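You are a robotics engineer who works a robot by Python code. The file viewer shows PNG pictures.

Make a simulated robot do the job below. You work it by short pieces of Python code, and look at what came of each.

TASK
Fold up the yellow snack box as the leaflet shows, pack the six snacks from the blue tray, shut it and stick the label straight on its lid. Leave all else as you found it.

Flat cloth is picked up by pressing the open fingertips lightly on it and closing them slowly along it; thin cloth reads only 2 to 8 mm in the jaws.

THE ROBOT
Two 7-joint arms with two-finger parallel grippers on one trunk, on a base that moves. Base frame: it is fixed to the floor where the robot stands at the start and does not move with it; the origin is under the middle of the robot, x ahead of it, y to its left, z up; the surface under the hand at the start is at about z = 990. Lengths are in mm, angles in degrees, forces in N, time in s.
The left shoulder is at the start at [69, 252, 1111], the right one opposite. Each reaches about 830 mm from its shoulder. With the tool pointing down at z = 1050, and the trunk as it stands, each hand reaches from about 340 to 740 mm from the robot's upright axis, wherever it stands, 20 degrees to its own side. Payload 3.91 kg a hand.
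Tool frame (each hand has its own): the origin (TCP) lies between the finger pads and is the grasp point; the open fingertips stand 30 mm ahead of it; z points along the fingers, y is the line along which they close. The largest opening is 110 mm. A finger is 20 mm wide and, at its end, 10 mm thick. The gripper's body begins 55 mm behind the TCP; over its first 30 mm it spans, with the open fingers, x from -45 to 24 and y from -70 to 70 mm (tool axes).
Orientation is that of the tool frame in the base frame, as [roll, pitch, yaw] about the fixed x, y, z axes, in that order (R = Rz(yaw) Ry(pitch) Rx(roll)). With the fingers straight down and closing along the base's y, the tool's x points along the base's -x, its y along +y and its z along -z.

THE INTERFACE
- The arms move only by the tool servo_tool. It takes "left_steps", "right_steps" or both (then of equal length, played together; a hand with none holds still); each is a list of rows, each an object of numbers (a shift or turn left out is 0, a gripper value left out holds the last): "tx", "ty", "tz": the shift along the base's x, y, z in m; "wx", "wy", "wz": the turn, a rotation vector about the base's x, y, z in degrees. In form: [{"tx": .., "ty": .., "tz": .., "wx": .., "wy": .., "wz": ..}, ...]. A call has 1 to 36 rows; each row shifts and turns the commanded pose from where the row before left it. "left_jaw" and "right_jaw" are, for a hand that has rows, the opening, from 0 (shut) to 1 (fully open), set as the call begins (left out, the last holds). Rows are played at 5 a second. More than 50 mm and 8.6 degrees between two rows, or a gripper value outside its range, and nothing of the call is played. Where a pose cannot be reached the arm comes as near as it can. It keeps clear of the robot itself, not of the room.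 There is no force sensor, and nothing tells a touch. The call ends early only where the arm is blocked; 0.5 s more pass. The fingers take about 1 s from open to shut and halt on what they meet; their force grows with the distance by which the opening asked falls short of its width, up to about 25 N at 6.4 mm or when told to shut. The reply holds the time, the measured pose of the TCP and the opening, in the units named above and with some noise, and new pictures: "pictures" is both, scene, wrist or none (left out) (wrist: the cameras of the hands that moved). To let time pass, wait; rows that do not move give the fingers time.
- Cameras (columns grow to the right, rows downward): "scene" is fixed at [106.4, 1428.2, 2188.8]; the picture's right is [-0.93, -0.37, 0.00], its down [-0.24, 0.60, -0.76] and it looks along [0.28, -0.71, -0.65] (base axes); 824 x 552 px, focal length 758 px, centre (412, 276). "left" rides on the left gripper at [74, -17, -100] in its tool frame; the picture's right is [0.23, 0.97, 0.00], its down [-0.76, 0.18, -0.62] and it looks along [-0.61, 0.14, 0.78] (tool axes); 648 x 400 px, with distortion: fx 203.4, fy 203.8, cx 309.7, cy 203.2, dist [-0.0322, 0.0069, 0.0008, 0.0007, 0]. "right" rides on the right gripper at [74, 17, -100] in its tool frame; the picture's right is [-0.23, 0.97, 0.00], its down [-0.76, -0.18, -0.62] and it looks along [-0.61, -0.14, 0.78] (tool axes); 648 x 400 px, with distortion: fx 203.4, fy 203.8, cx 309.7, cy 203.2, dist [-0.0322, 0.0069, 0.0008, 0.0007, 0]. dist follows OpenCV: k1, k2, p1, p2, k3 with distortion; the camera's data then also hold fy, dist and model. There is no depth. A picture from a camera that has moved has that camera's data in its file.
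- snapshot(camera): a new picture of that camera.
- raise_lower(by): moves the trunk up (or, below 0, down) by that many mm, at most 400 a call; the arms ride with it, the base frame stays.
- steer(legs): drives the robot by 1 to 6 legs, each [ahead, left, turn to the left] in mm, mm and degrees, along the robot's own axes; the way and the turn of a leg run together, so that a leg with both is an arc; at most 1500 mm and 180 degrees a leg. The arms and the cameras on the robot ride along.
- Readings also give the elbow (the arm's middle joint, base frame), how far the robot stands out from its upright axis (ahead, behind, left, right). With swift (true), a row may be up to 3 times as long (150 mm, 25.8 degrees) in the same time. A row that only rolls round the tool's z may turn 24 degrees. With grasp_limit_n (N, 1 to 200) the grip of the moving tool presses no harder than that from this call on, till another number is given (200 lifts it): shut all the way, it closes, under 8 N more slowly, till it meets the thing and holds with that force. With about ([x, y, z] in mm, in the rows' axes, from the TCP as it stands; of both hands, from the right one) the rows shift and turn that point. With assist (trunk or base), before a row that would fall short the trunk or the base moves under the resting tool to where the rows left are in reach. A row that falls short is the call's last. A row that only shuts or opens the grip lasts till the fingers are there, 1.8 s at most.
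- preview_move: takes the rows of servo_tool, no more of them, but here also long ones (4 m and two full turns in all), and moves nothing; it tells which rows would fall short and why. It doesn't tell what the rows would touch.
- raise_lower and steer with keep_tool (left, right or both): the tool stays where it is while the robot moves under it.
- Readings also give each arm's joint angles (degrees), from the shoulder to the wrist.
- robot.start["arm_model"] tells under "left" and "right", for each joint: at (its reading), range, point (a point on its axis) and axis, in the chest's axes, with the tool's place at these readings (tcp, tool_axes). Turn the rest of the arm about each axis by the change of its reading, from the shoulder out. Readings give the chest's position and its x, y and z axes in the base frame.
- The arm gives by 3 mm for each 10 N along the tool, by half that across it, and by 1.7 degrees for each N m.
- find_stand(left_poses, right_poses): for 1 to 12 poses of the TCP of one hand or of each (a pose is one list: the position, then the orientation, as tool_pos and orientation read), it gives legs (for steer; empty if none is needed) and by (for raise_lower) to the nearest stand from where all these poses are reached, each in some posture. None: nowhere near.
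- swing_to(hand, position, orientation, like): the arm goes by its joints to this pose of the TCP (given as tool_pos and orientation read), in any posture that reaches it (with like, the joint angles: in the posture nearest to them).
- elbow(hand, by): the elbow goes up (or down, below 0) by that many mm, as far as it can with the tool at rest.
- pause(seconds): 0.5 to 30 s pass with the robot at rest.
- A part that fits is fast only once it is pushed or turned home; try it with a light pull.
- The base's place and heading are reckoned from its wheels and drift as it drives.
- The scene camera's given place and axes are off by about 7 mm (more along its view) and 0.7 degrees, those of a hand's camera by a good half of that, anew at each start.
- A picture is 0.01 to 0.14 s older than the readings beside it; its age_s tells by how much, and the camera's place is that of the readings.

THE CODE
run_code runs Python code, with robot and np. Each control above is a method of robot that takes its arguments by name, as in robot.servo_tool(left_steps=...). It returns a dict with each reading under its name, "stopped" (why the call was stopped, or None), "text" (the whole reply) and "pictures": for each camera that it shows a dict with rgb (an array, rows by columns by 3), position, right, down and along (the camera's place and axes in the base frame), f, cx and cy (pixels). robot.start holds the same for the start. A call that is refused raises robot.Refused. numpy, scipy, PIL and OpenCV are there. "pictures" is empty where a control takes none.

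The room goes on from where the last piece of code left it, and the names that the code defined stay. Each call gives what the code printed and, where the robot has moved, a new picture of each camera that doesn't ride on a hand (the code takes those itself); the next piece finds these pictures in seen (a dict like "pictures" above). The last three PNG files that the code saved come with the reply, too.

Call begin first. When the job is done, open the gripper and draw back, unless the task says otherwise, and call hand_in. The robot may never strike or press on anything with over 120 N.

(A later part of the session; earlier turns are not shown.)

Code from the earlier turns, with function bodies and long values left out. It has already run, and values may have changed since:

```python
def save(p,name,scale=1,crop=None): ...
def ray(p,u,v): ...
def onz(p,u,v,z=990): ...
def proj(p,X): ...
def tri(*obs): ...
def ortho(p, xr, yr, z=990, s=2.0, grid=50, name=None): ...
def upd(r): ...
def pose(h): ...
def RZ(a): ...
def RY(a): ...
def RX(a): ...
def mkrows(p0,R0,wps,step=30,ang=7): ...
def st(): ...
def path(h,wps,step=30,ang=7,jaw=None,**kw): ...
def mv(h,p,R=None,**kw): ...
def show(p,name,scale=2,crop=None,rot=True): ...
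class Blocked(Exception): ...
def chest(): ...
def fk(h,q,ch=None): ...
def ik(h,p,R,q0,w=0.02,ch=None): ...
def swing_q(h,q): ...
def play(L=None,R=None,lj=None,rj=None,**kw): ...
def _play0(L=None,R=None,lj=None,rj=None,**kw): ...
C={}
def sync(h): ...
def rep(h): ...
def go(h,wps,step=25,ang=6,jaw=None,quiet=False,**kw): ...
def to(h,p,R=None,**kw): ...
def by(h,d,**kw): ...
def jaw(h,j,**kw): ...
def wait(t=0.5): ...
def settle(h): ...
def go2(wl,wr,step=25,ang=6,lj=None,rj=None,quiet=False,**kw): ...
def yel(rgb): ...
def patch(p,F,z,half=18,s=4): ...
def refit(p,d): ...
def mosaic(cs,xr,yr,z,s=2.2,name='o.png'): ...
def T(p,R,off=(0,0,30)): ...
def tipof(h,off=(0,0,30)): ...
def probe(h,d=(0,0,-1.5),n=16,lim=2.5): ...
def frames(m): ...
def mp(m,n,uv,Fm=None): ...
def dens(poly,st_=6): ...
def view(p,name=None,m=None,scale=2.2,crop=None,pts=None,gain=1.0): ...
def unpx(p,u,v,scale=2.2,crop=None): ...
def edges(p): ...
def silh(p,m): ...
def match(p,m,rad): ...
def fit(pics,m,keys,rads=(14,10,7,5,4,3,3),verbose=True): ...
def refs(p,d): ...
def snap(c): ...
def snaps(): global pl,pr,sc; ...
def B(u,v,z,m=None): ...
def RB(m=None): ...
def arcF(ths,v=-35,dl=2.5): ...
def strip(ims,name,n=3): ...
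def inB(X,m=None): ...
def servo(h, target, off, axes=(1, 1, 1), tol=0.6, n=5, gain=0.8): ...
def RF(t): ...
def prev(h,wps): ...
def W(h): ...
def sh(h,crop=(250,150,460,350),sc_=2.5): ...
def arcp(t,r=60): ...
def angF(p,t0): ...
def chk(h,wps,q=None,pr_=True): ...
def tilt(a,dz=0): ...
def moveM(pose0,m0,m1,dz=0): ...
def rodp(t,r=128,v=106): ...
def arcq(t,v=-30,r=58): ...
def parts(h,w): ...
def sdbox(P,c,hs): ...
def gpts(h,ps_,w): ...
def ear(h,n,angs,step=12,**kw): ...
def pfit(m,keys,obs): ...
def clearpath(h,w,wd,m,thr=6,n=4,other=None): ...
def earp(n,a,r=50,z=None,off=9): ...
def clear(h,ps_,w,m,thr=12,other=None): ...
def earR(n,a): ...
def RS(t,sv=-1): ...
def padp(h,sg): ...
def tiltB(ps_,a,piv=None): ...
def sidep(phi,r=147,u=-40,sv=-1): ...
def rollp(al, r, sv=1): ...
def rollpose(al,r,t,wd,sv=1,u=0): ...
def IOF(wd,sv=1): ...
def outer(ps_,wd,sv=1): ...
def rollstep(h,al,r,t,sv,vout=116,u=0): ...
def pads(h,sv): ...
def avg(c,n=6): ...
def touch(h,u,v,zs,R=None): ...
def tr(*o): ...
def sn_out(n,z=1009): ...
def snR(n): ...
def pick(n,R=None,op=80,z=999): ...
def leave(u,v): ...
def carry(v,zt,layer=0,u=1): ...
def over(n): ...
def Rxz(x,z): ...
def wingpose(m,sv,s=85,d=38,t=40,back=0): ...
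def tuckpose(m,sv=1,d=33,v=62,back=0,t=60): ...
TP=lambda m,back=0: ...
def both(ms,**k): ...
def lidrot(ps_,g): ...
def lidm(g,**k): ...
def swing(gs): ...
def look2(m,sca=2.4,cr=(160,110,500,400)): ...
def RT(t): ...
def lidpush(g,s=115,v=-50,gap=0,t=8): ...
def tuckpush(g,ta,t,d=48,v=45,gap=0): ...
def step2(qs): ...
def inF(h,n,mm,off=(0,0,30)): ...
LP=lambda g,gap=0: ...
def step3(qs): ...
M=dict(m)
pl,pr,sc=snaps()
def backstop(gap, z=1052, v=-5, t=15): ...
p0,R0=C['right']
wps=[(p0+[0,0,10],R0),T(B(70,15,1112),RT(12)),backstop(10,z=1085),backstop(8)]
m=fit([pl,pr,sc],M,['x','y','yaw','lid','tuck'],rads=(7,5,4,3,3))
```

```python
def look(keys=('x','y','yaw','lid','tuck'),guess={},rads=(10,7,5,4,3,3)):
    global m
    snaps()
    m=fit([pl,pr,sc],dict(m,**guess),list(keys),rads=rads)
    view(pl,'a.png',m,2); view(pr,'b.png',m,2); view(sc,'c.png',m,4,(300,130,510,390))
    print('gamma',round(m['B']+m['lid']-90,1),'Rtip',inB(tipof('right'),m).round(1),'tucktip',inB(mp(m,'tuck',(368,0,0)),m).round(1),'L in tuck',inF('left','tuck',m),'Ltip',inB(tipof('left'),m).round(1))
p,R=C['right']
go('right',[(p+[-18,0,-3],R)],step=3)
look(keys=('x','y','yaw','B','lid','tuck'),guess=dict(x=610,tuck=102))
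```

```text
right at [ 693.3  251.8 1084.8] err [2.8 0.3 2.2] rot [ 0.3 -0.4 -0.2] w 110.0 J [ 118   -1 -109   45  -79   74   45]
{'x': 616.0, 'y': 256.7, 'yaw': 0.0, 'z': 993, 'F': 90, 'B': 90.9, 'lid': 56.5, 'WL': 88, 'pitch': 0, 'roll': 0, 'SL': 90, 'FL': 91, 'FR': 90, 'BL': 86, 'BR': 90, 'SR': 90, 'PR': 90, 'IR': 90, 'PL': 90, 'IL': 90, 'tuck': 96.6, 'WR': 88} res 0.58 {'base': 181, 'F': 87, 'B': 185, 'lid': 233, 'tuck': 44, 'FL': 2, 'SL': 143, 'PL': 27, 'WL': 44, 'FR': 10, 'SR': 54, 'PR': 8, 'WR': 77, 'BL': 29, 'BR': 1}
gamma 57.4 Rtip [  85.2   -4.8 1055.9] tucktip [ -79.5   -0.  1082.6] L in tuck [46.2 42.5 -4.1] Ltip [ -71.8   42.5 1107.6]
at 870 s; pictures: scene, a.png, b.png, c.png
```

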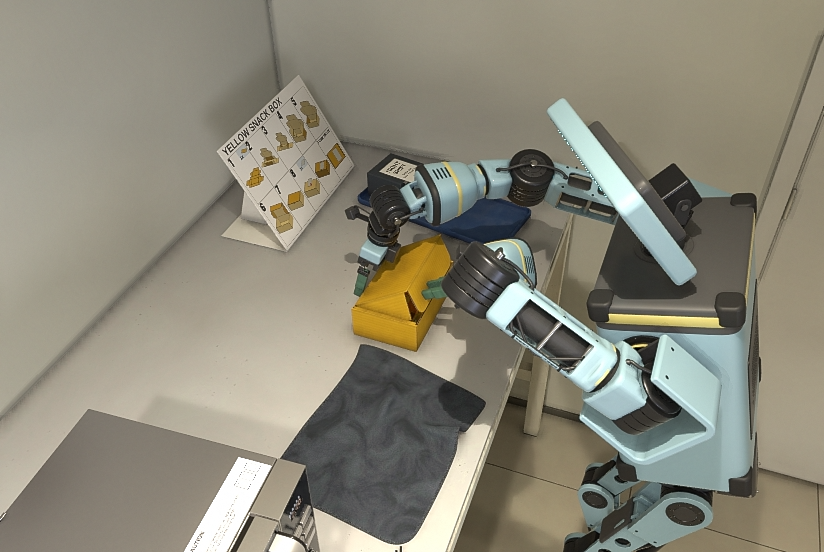

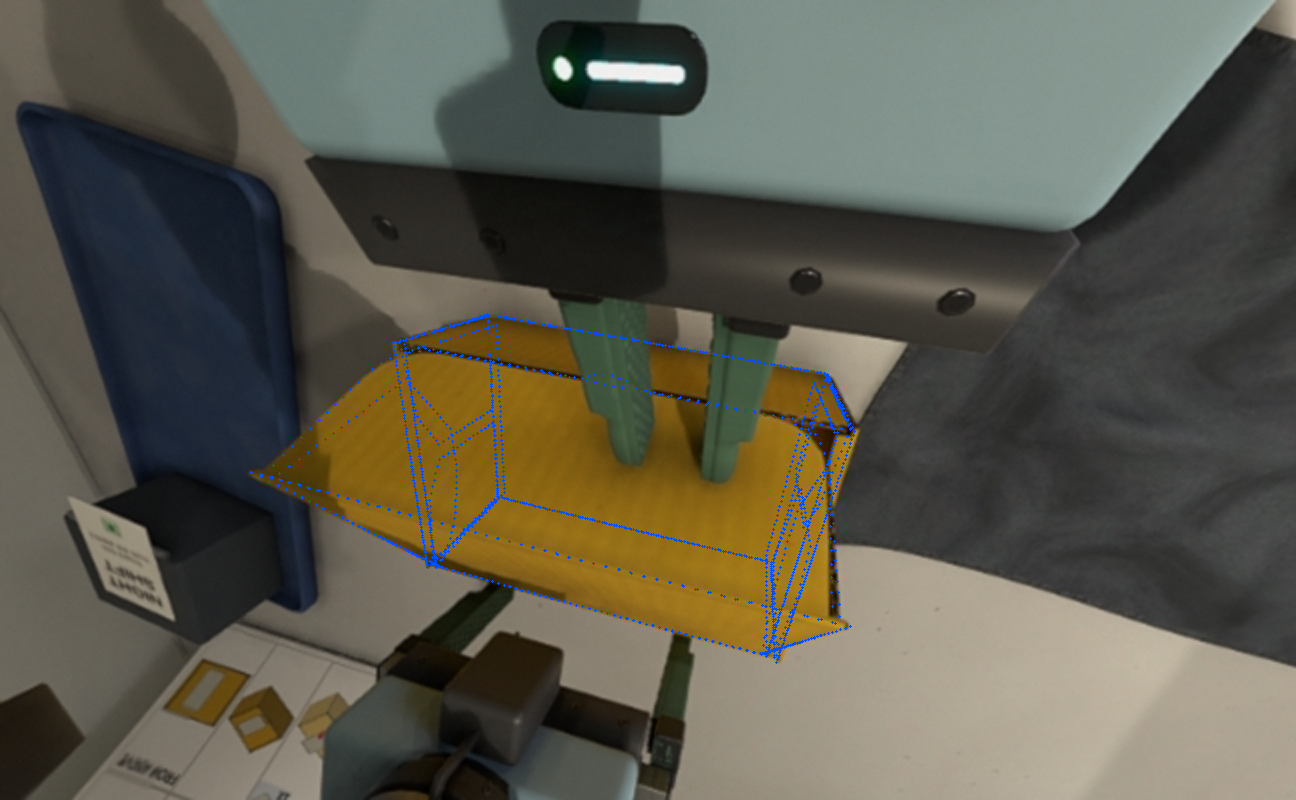

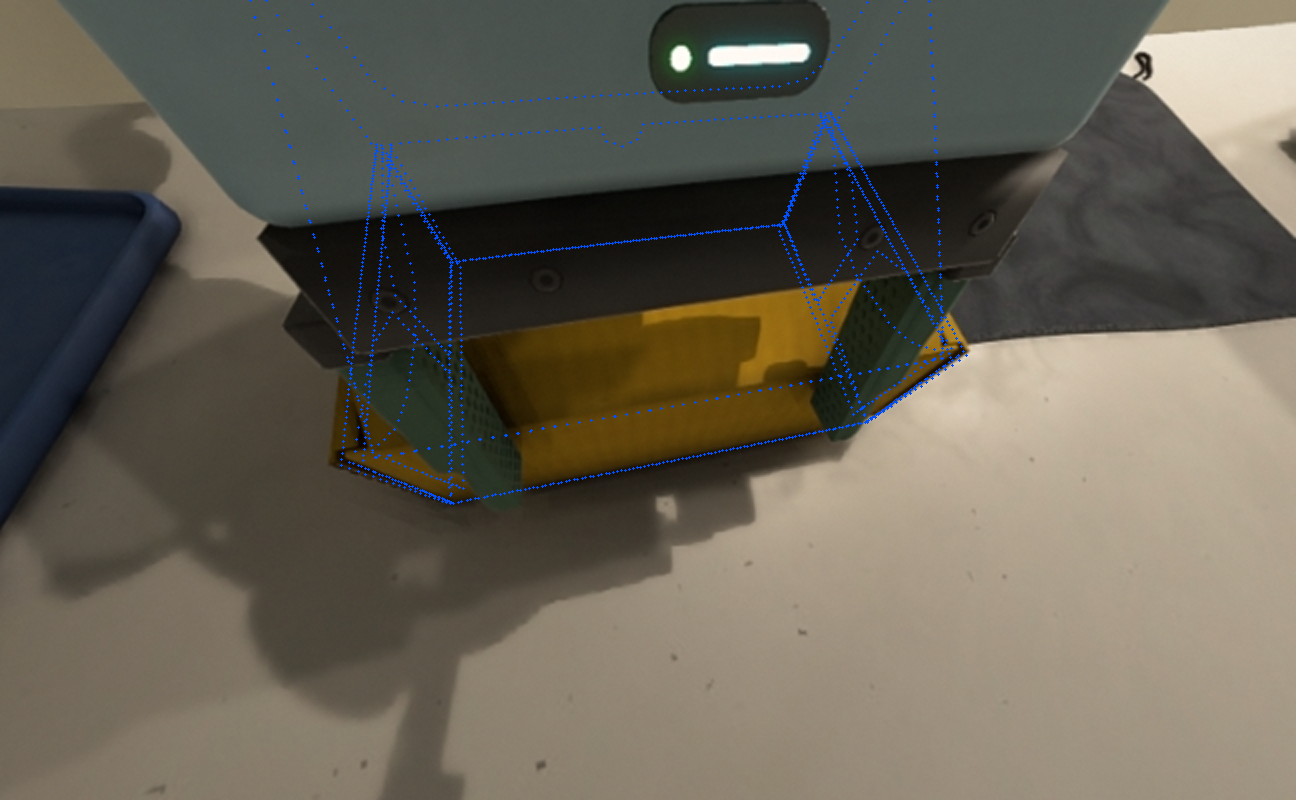

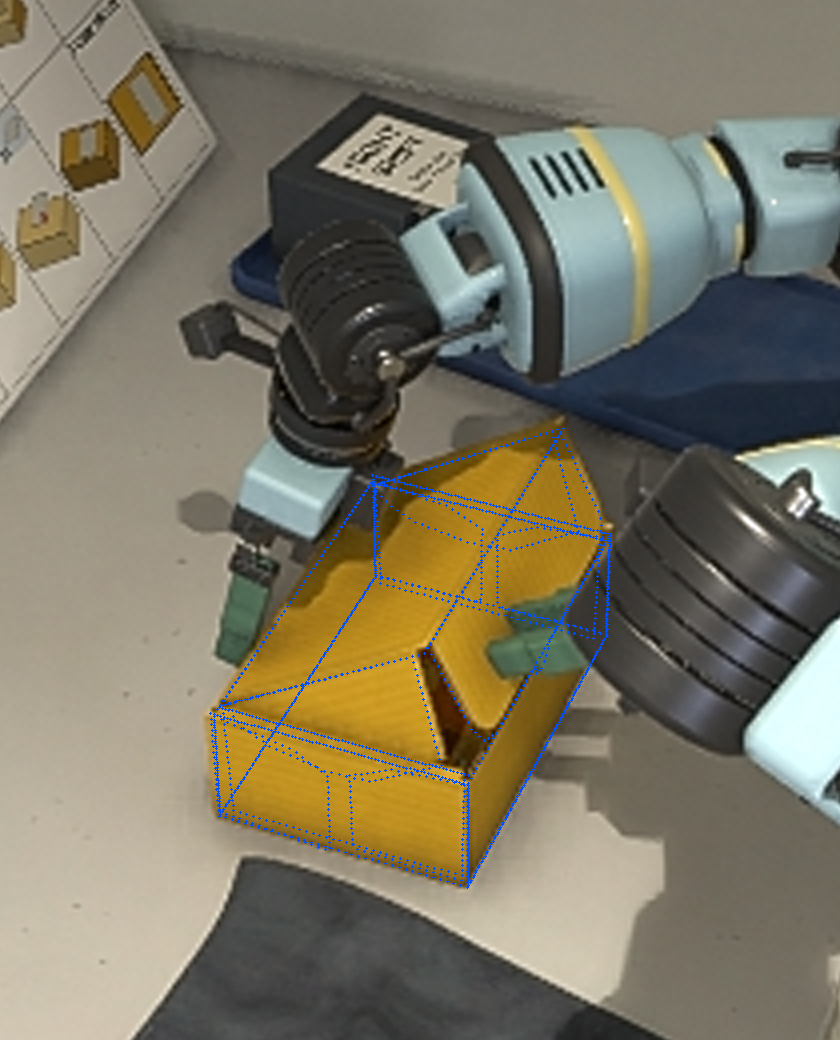

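```python
p,R=C['right']
go('right',[(p+[-13,0,-1],R)],step=3)
look(keys=('x','y','yaw','B','lid','tuck'),guess=dict(x=604,tuck=110))
```

```text
right at [ 682.2  251.8 1084.5] err [4.7 0.3 2.9] rot [ 0.4 -0.5 -0.4] w 110.0 J [ 120    2 -109   52  -80   74   49]
{'x': 604.7, 'y': 255.8, 'yaw': -0.1, 'z': 993, 'F': 90, 'B': 92.6, 'lid': 53.0, 'WL': 88, 'pitch': 0, 'roll': 0, 'SL': 90, 'FL': 91, 'FR': 90, 'BL': 86, 'BR': 90, 'SR': 90, 'PR': 90, 'IR': 90, 'PL': 90, 'IL': 90, 'tuck': 113.8, 'WR': 88} res 0.49 {'F': 65, 'B': 173, 'lid': 233, 'tuck': 35, 'SL': 132, 'PL': 25, 'IL': 2, 'WL': 37, 'SR': 49, 'PR': 20, 'IR': 1, 'WR': 99, 'base': 163, 'BR': 1, 'FL': 1, 'BL': 21}
gamma 55.6 Rtip [  85.5   -3.6 1055.6] tucktip [ -61.    -0.  1080.2] L in tuck [44.8 43.3 -5.2] Ltip [ -61.1   43.3 1107.9]
at 871 s; pictures: scene, a.png, b.png, c.png
```

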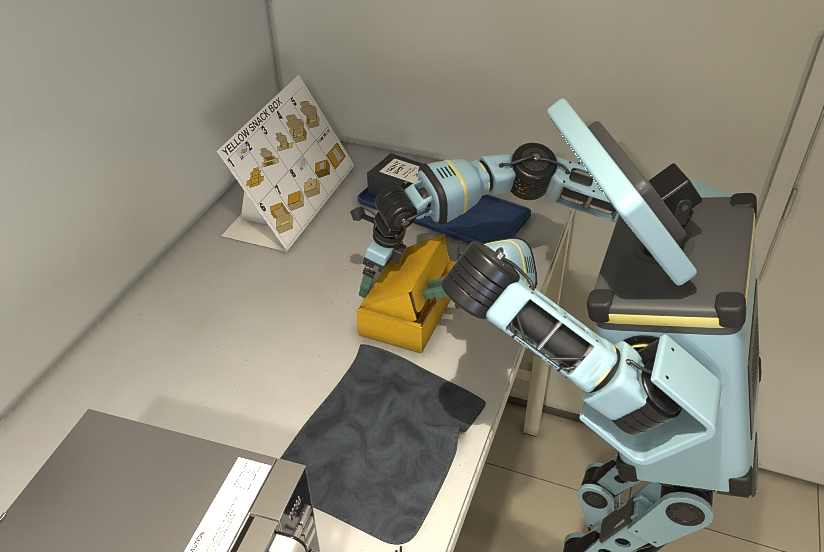

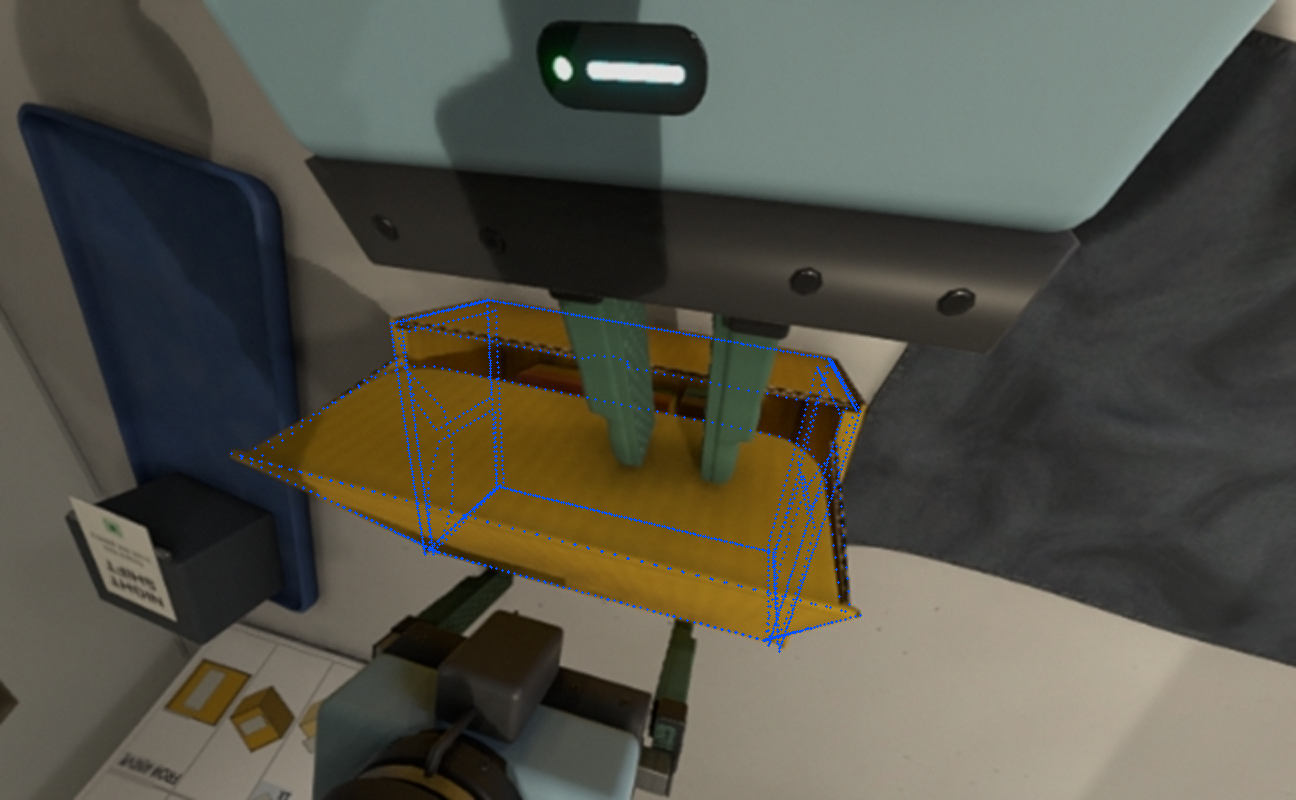

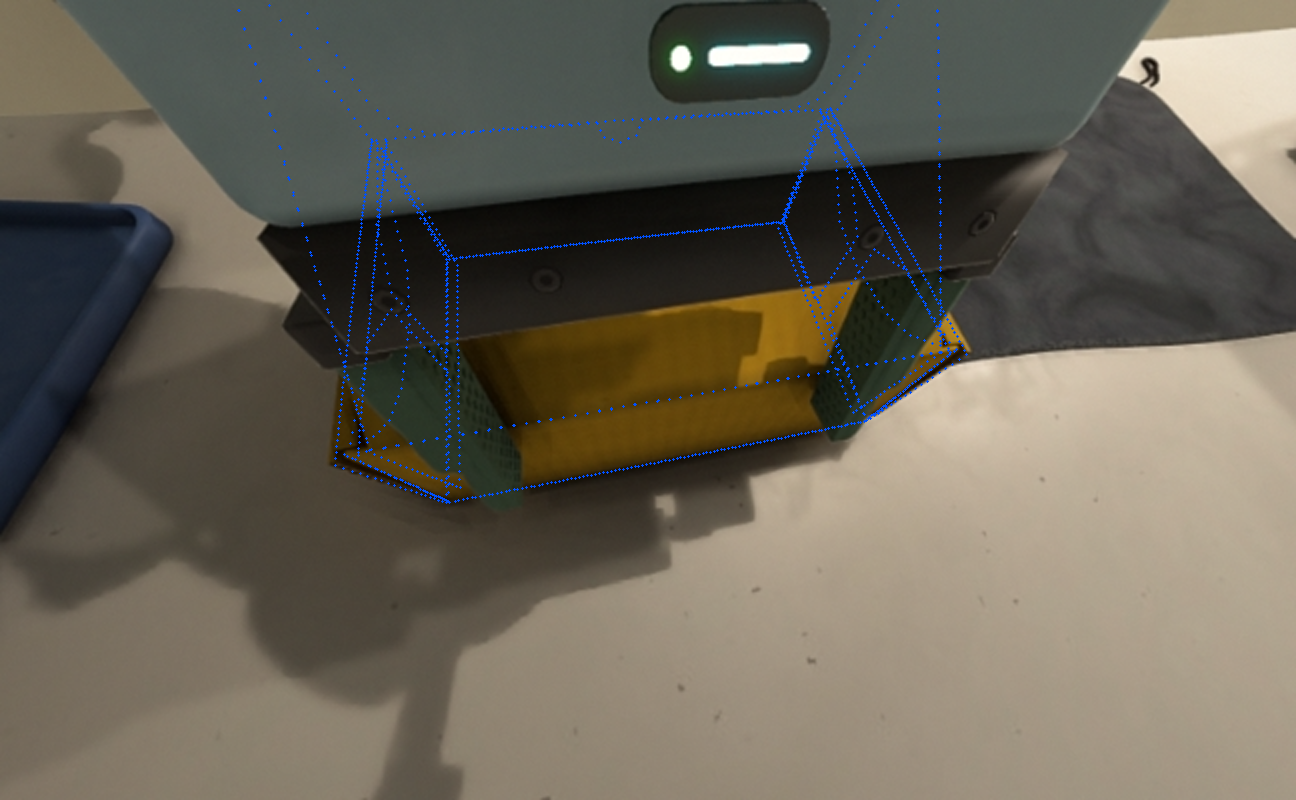

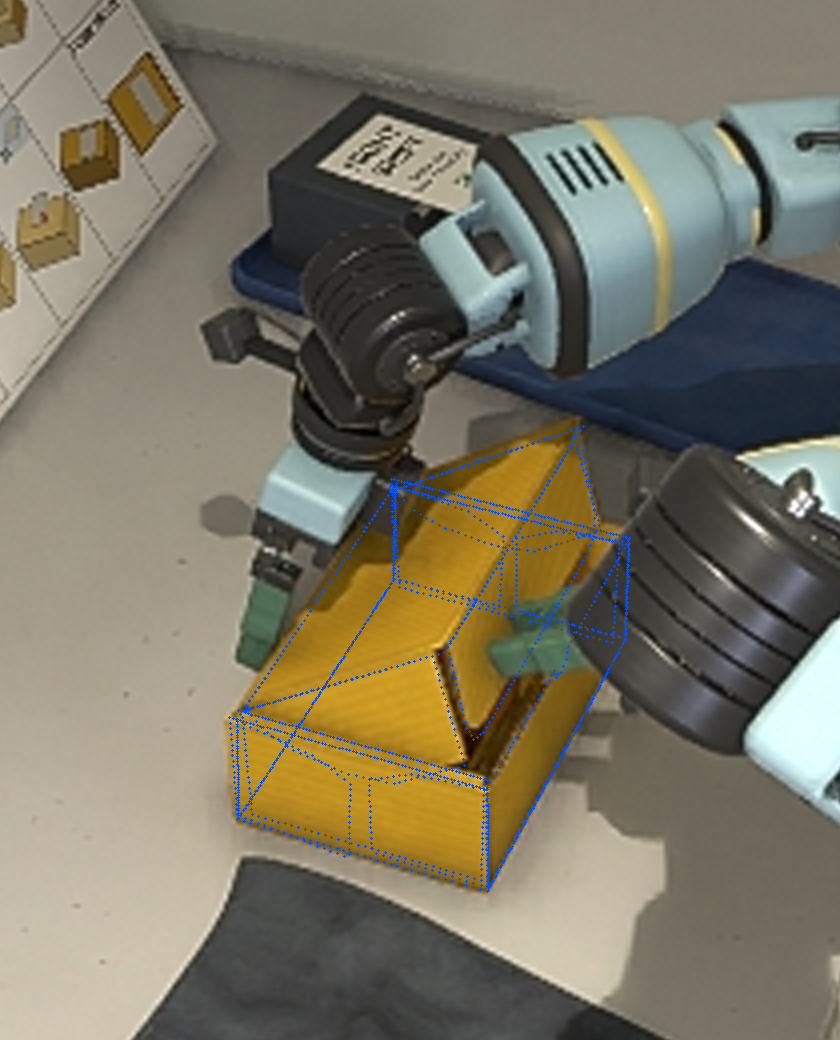

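```python
p,R=C['left']
go('left',[(p+[-3,0,-12],R)],step=3)
look(keys=('x','y','yaw','B','lid','tuck'),guess=dict(lid=57))
```

```text
left at [ 515.9  299.2 1110.9] err [-0.9  0.2 -0.8] rot [ 0.3 -0.1 -0.3] w 20.3 J [ 140    6 -122  122 -131   79  128]
{'x': 602.1, 'y': 256.5, 'yaw': -0.0, 'z': 993, 'F': 90, 'B': 92.2, 'lid': 54.2, 'WL': 88, 'pitch': 0, 'roll': 0, 'SL': 90, 'FL': 91, 'FR': 90, 'BL': 86, 'BR': 90, 'SR': 90, 'PR': 90, 'IR': 90, 'PL': 90, 'IL': 90, 'tuck': 114.7, 'WR': 88} res 0.56 {'F': 62, 'B': 174, 'lid': 233, 'tuck': 32, 'SL': 136, 'PL': 25, 'IL': 1, 'WL': 33, 'FR': 1, 'SR': 44, 'PR': 13, 'IR': 1, 'WR': 100, 'base': 159, 'FL': 1, 'BL': 19}
gamma 56.4 Rtip [  86.9   -5.  1054.5] tucktip [ -59.5   -0.  1078.2] L in tuck [54.6 42.9 -3.5] Ltip [ -60.2   42.9 1095.9]
at 873 s; pictures: scene, a.png, b.png, c.png
```

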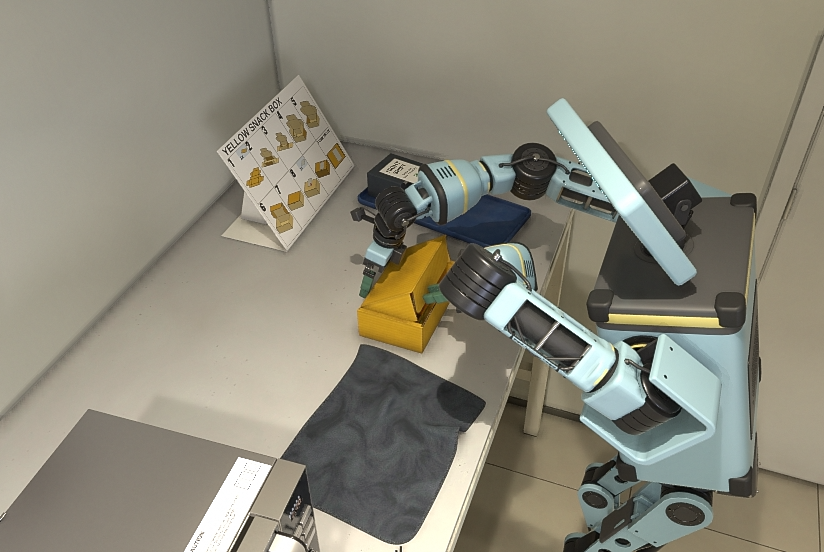

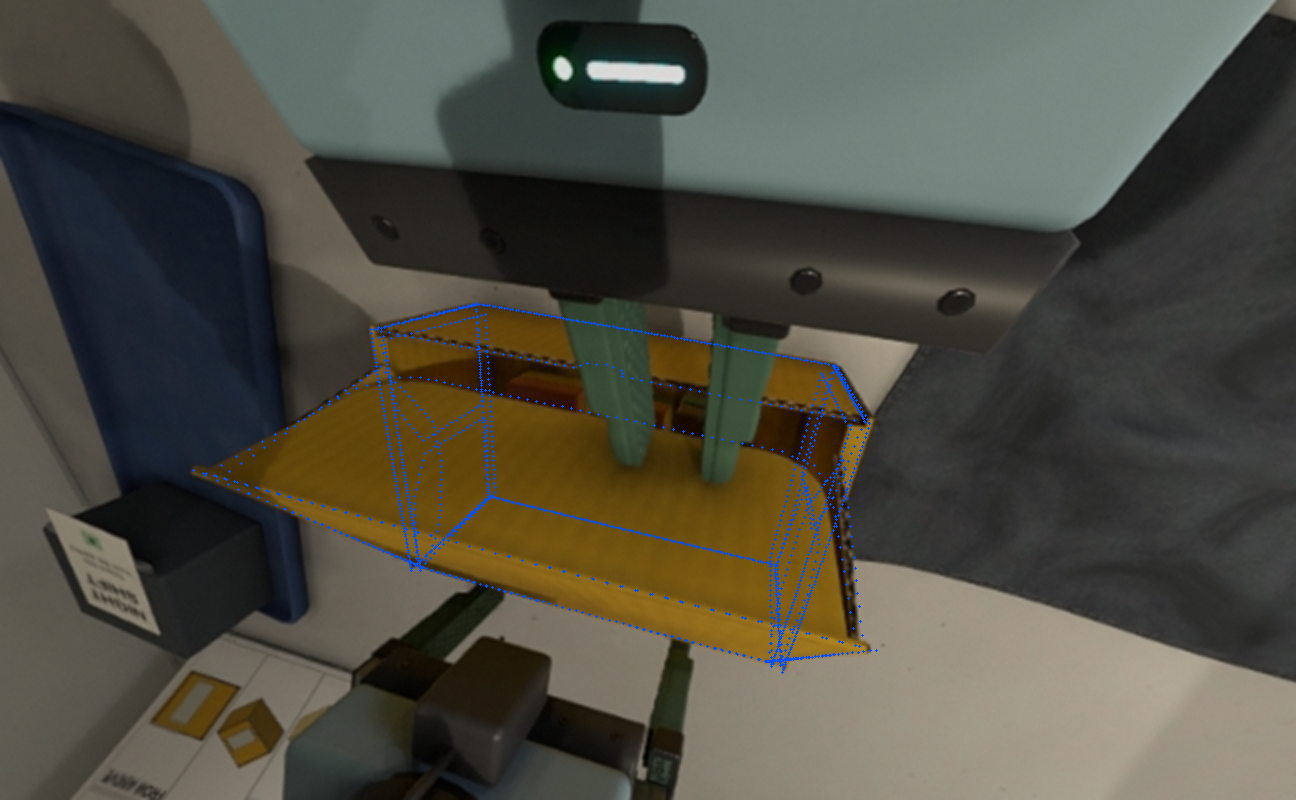

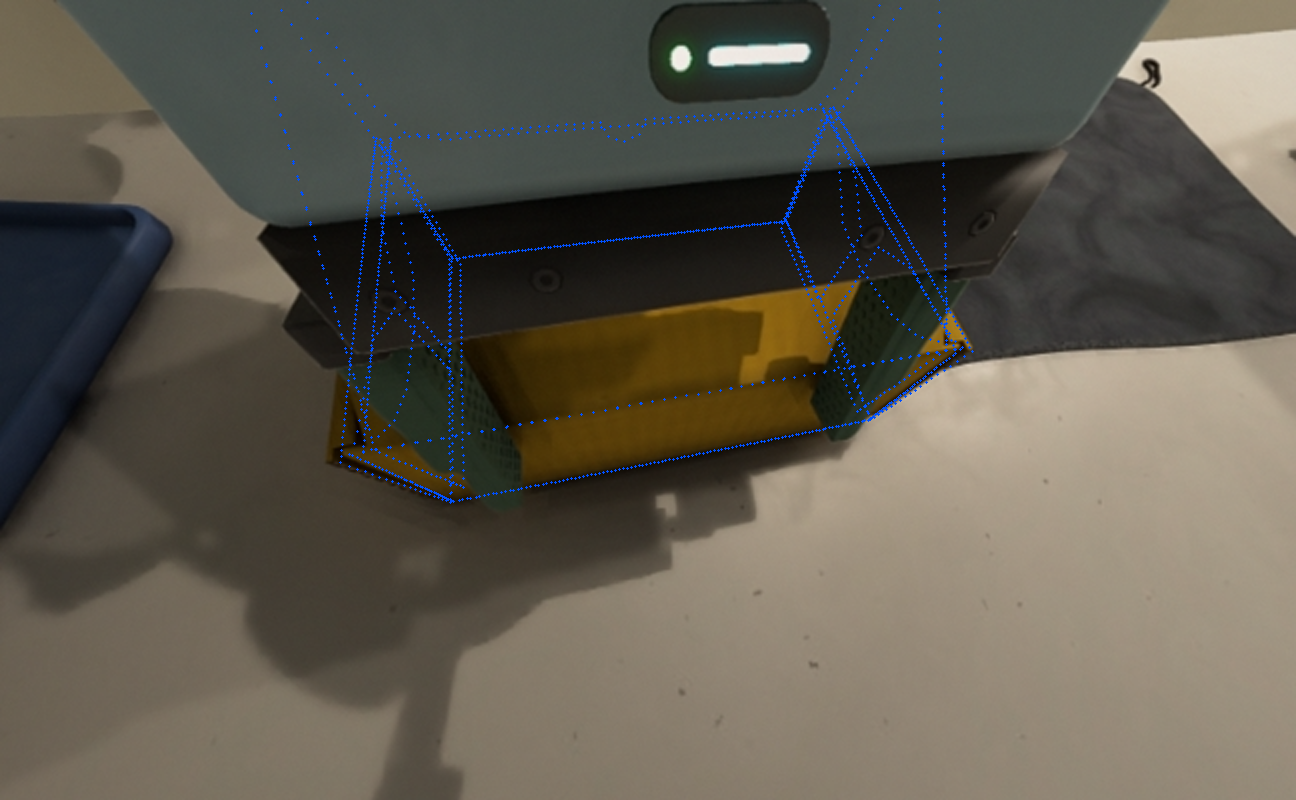

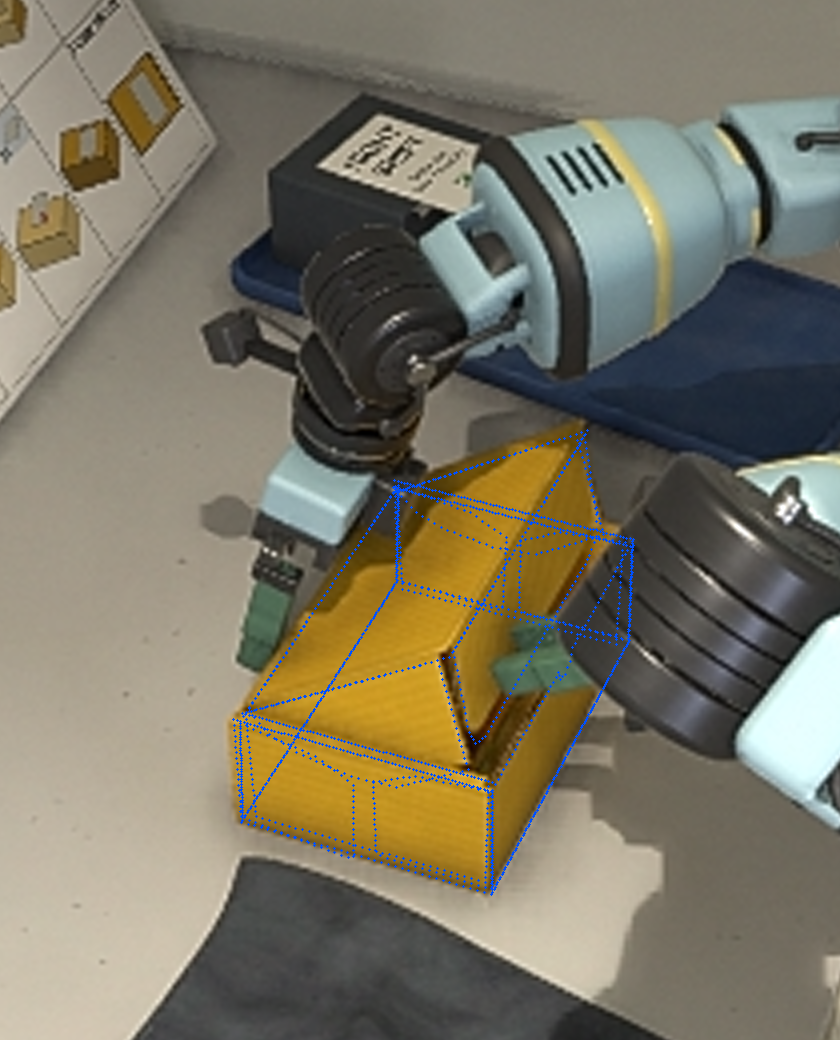

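```python
M=dict(m)
p,R=C['right']; pa,Ra=pose('right')
ez=R.apply([0,0,1])
w=(p+ez*30+[2,0,0],R)
chk('right',[w]); print(clear('right',w,110,M))
go('right',[w],step=4)
look(keys=('x','y','yaw','B','lid','tuck'),guess=dict(lid=56))
```

```text
[ 116    1 -110   49  -80   72   47] err 0.0 elbow [ 403.   54. 1269.] wrist [ 638.  251. 1236.]
['f+tip/B 5', 'f+/B -1', 'f-tip/B 4', 'f-/B -2', 'f+/lid -1', 'f-/lid -2', 'body/lid 12', 'bump/lid -1']
right at [ 687.5  251.8 1056. ] err [0.2 0.2 3.3] rot [ 0.1  0.3 -0.3] w 110.0 J [ 116    0 -110   48  -80   72   47]
{'x': 600.3, 'y': 256.3, 'yaw': -0.0, 'z': 993, 'F': 90, 'B': 92.0, 'lid': 53.3, 'WL': 88, 'pitch': 0, 'roll': 0, 'SL': 90, 'FL': 91, 'FR': 90, 'BL': 86, 'BR': 90, 'SR': 90, 'PR': 90, 'IR': 90, 'PL': 90, 'IL': 90, 'tuck': 115.9, 'WR': 88} res 0.47 {'F': 62, 'B': 143, 'lid': 213, 'tuck': 29, 'SL': 116, 'PL': 17, 'IL': 1, 'WL': 32, 'SR': 35, 'PR': 14, 'WR': 108, 'base': 150, 'FL': 1, 'BL': 22}
gamma 55.2 Rtip [  94.8   -4.5 1027. ] tucktip [ -57.5   -0.  1080.8] L in tuck [57.6 43.4 -3.3] Ltip [ -58.5   43.4 1095.5]
at 875 s; pictures: scene, a.png, b.png, c.png
```

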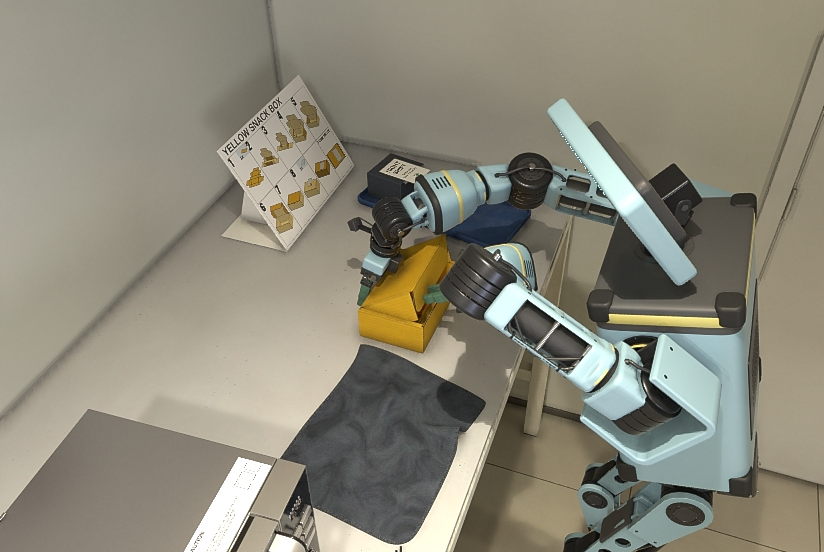

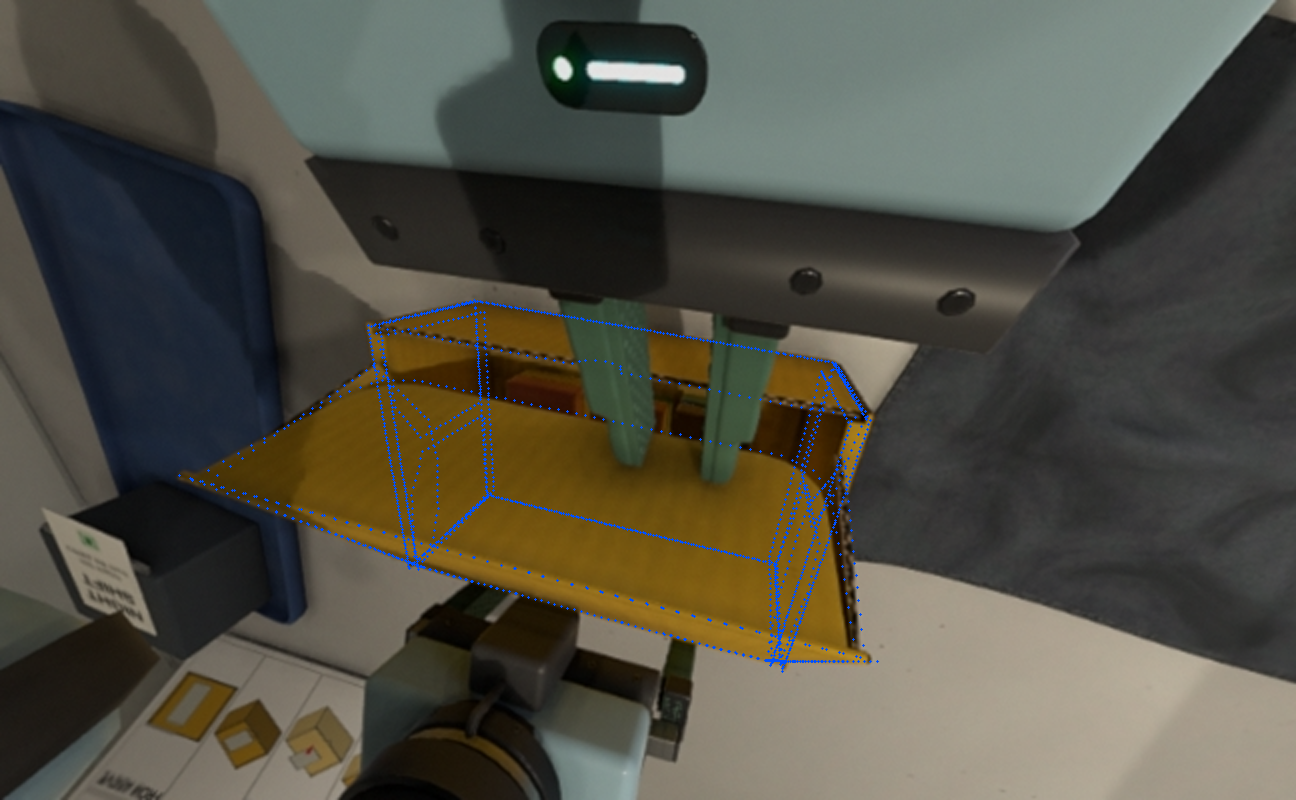

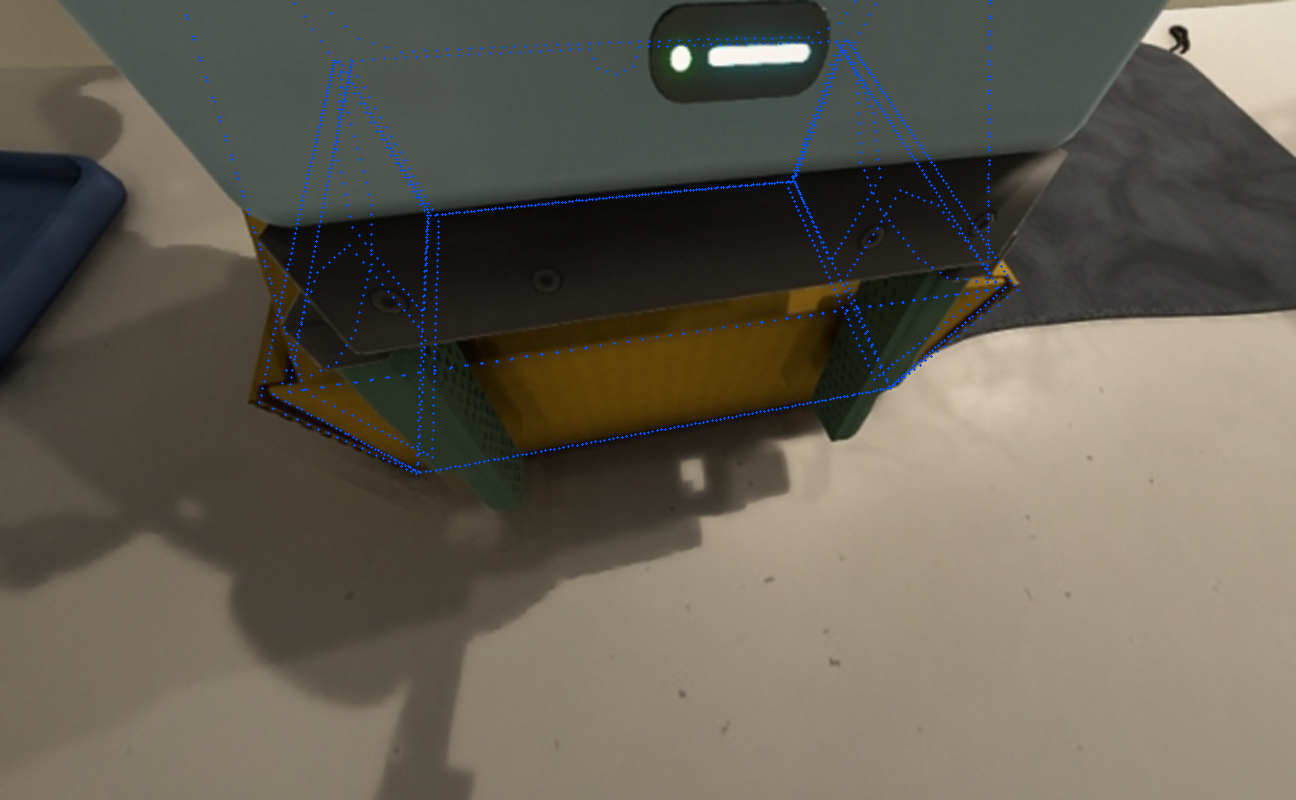

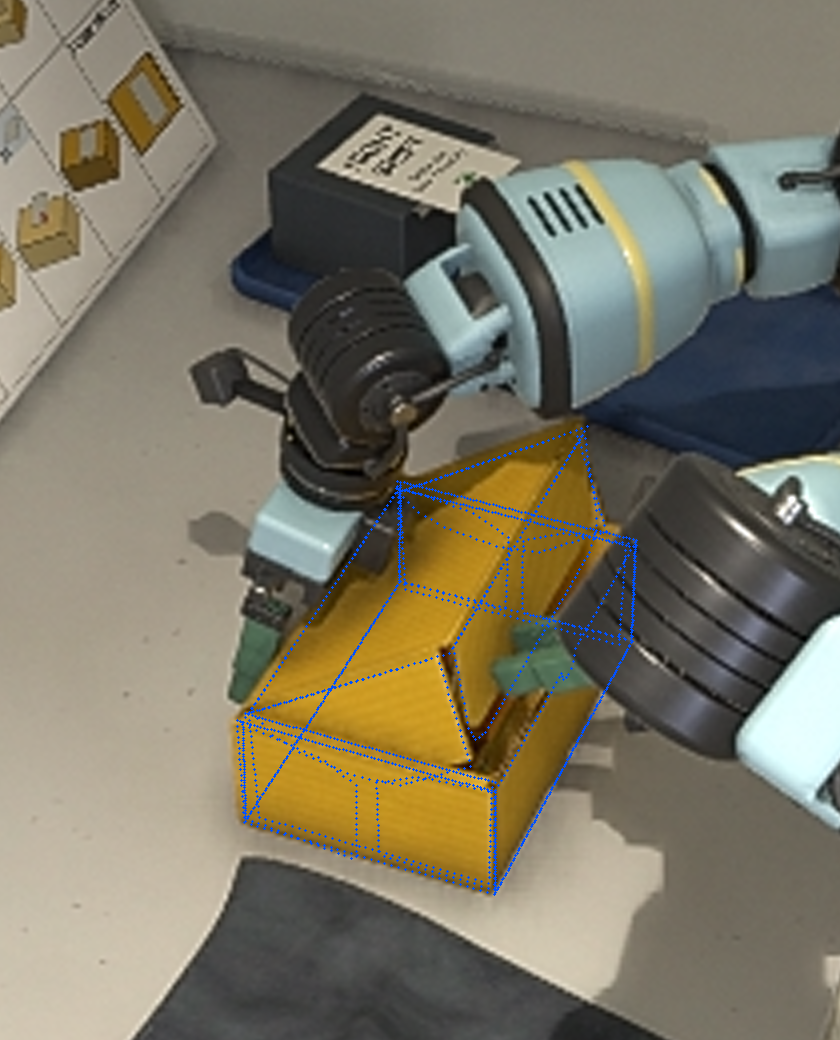

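```python
M=dict(m)
def rotabout(w,c,Rr): return (c+Rr.apply(w[0]-c),Rr*w[1])
p,R=C['right']; ez=R.apply([0,0,1])
w=rotabout((p+ez*12+[2,0,0],R),B(75,0,1070),RY(-4))
pl_,Rl_=C['left']
wl=(pl_+[-4,0,0],Rl_)
print(clear('right',w,110,M))
go2([wl],[w],step=3,ang=1)
look(keys=('x','y','yaw','B','lid','tuck'),guess=dict(lid=59,tuck=113))
```

```text
['f+/B 2', 'f-/B 1', 'f+/lid 2', 'f-/lid 1', 'body/lid 3', 'bump/lid -10']
left at [ 510.3  298.3 1109.3] err [-2.5 -0.7 -2.4] rot [ 0.3  0.3 -0.2] w 20.0 J [ 140    6 -122  122 -131   79  128]
right at [ 692.8  252.5 1048.7] err [-1.6  0.9  6.4] rot [0.3 1.3 0.3] w 110.0 J [ 116    1 -110   50  -82   69   49]
{'x': 601.3, 'y': 255.2, 'yaw': 0.0, 'z': 993, 'F': 90, 'B': 91.4, 'lid': 60.4, 'WL': 88, 'pitch': 0, 'roll': 0, 'SL': 90, 'FL': 91, 'FR': 90, 'BL': 86, 'BR': 90, 'SR': 90, 'PR': 90, 'IR': 90, 'PL': 90, 'IL': 90, 'tuck': 113.4, 'WR': 88} res 0.60 {'base': 160, 'F': 73, 'B': 150, 'lid': 207, 'tuck': 36, 'FL': 2, 'SL': 120, 'PL': 23, 'WL': 35, 'FR': 2, 'SR': 48, 'PR': 21, 'WR': 82, 'BL': 20, 'BR': 1}
gamma 61.8 Rtip [ 100.7   -2.5 1020.1] tucktip [ -60.2    0.  1066. ] L in tuck [44.3 43.4 -7.2] Ltip [ -65.1   43.4 1094.2]
at 876 s; pictures: scene, a.png, b.png, c.png
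```

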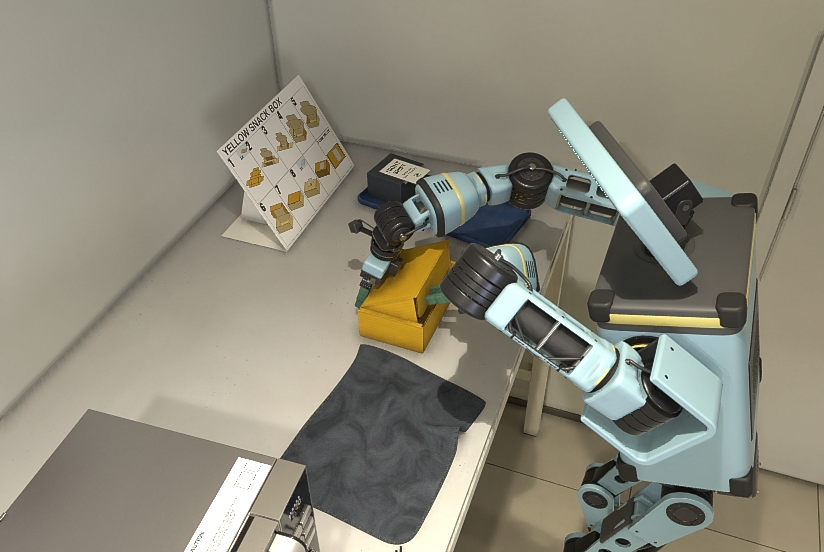

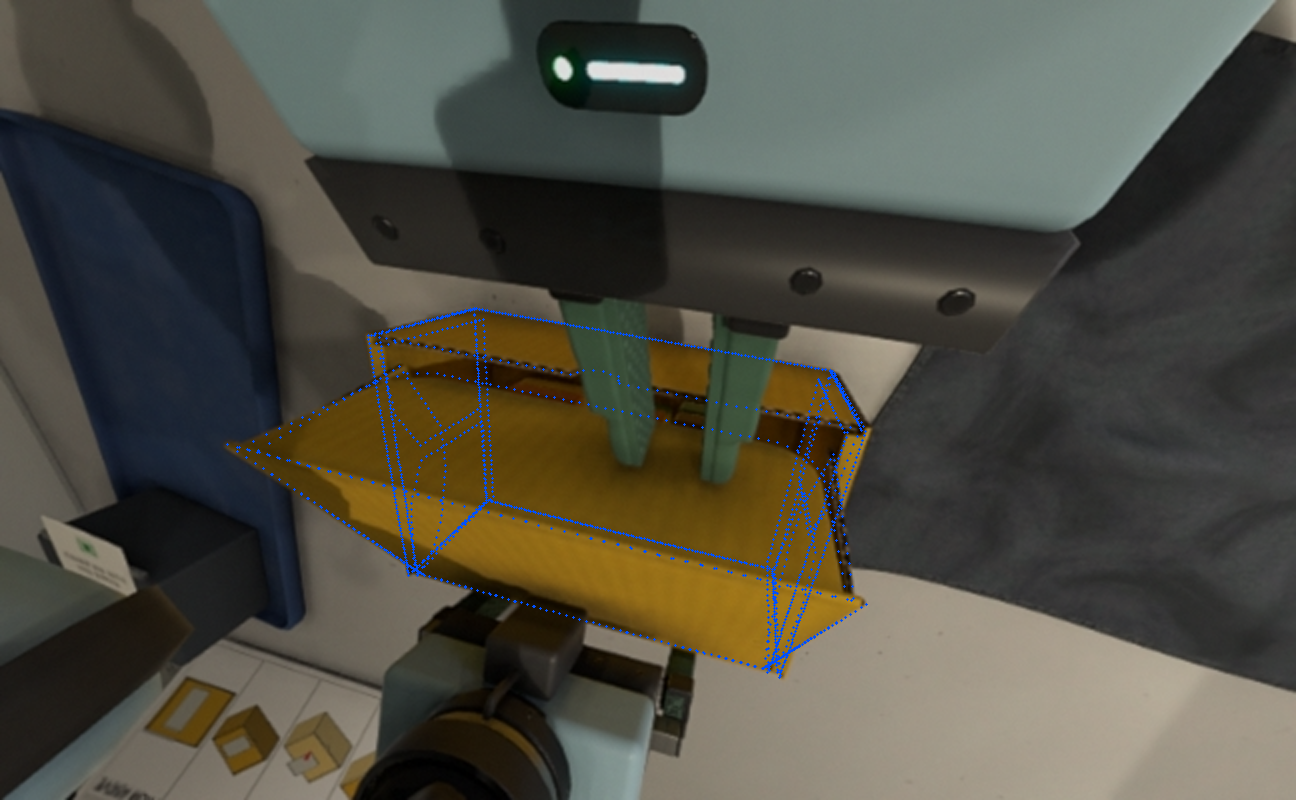

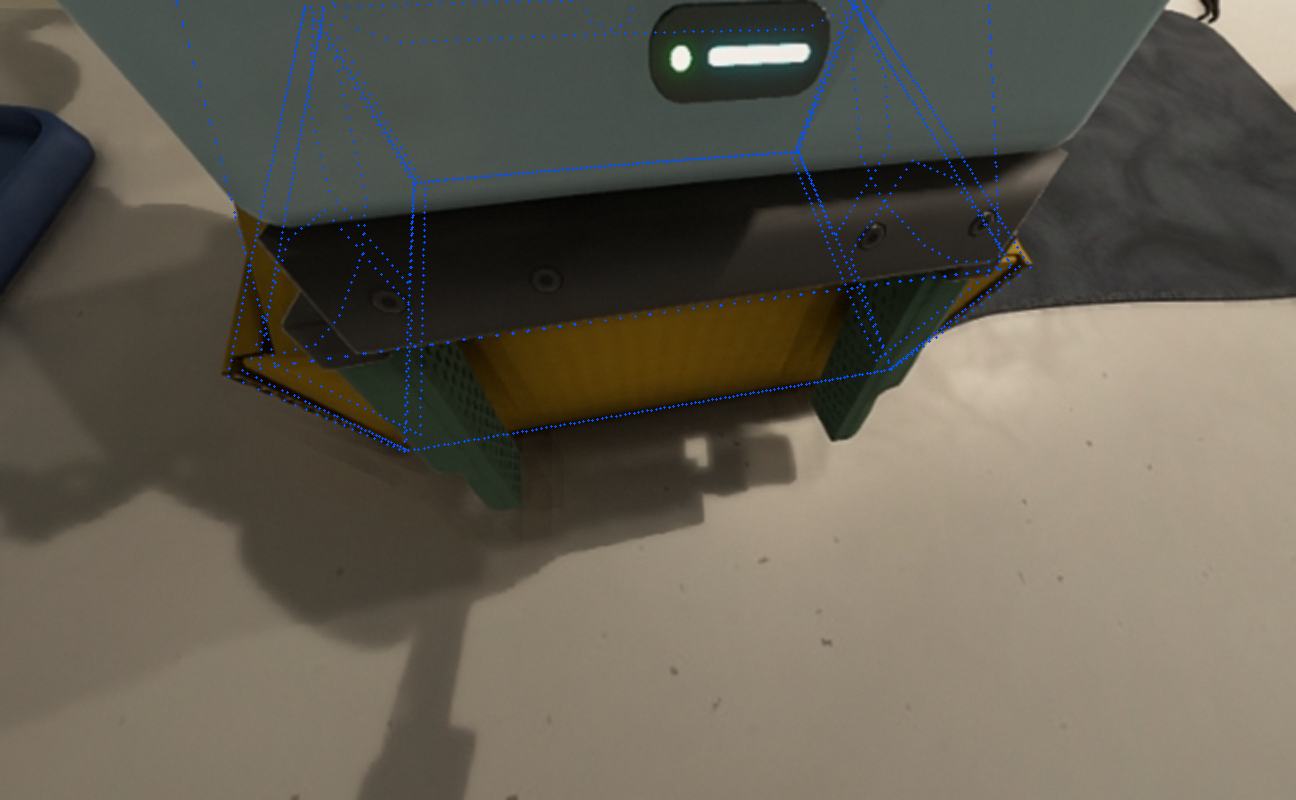

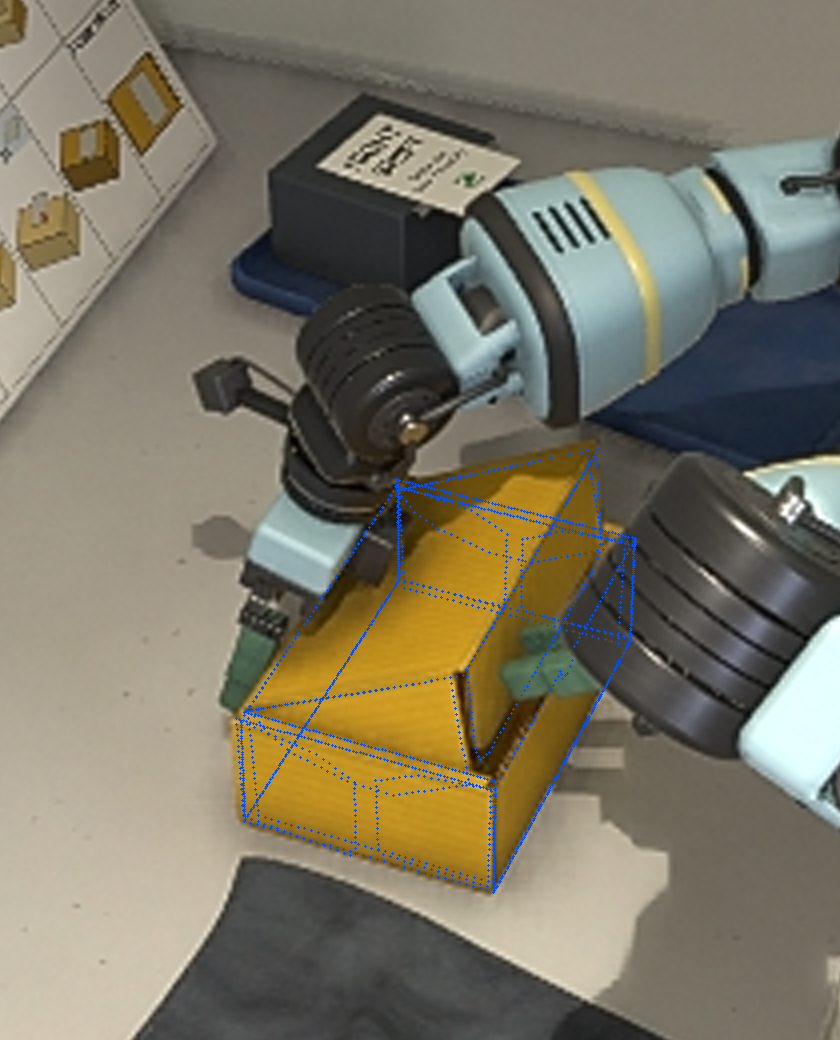

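```python
M=dict(m)
p,R=C['right']; ez=R.apply([0,0,1])
w=rotabout((p+ez*2,R),B(75,0,1070),RY(-6))
pl_,Rl_=C['left']
wl=(pl_+[-6,0,0],Rl_)
go2([wl],[w],step=3,ang=1)
look(keys=('x','y','yaw','B','lid','tuck'),guess=dict(lid=66,tuck=107))
```

```text
left at [ 503.7  299.  1111.9] err [-3.1  0.   0.2] rot [ 0.4  0.3 -0.1] w 20.5 J [ 140    6 -122  123 -131   80  129]
right at [ 696.9  253.2 1049.6] err [-1.1  1.6  7. ] rot [0.2 1.6 0.1] w 110.0 J [ 118    3 -113   57  -87   64   55]
{'x': 600.6, 'y': 256.4, 'yaw': -0.1, 'z': 993, 'F': 90, 'B': 90.3, 'lid': 67.6, 'WL': 88, 'pitch': 0, 'roll': 0, 'SL': 90, 'FL': 91, 'FR': 90, 'BL': 86, 'BR': 90, 'SR': 90, 'PR': 90, 'IR': 90, 'PL': 90, 'IL': 90, 'tuck': 101.7, 'WR': 88} res 0.52 {'base': 177, 'F': 86, 'B': 140, 'lid': 176, 'tuck': 26, 'FL': 3, 'SL': 126, 'PL': 29, 'WL': 28, 'FR': 8, 'SR': 41, 'PR': 13, 'WR': 75, 'BL': 28}
gamma 67.9 Rtip [ 108.2   -2.7 1022.1] tucktip [ -72.2   -0.  1053. ] L in tuck [28.8 42.8 -6.8] Ltip [ -71.1   42.8 1096.8]
at 878 s; pictures: scene, a.png, b.png, c.png
```

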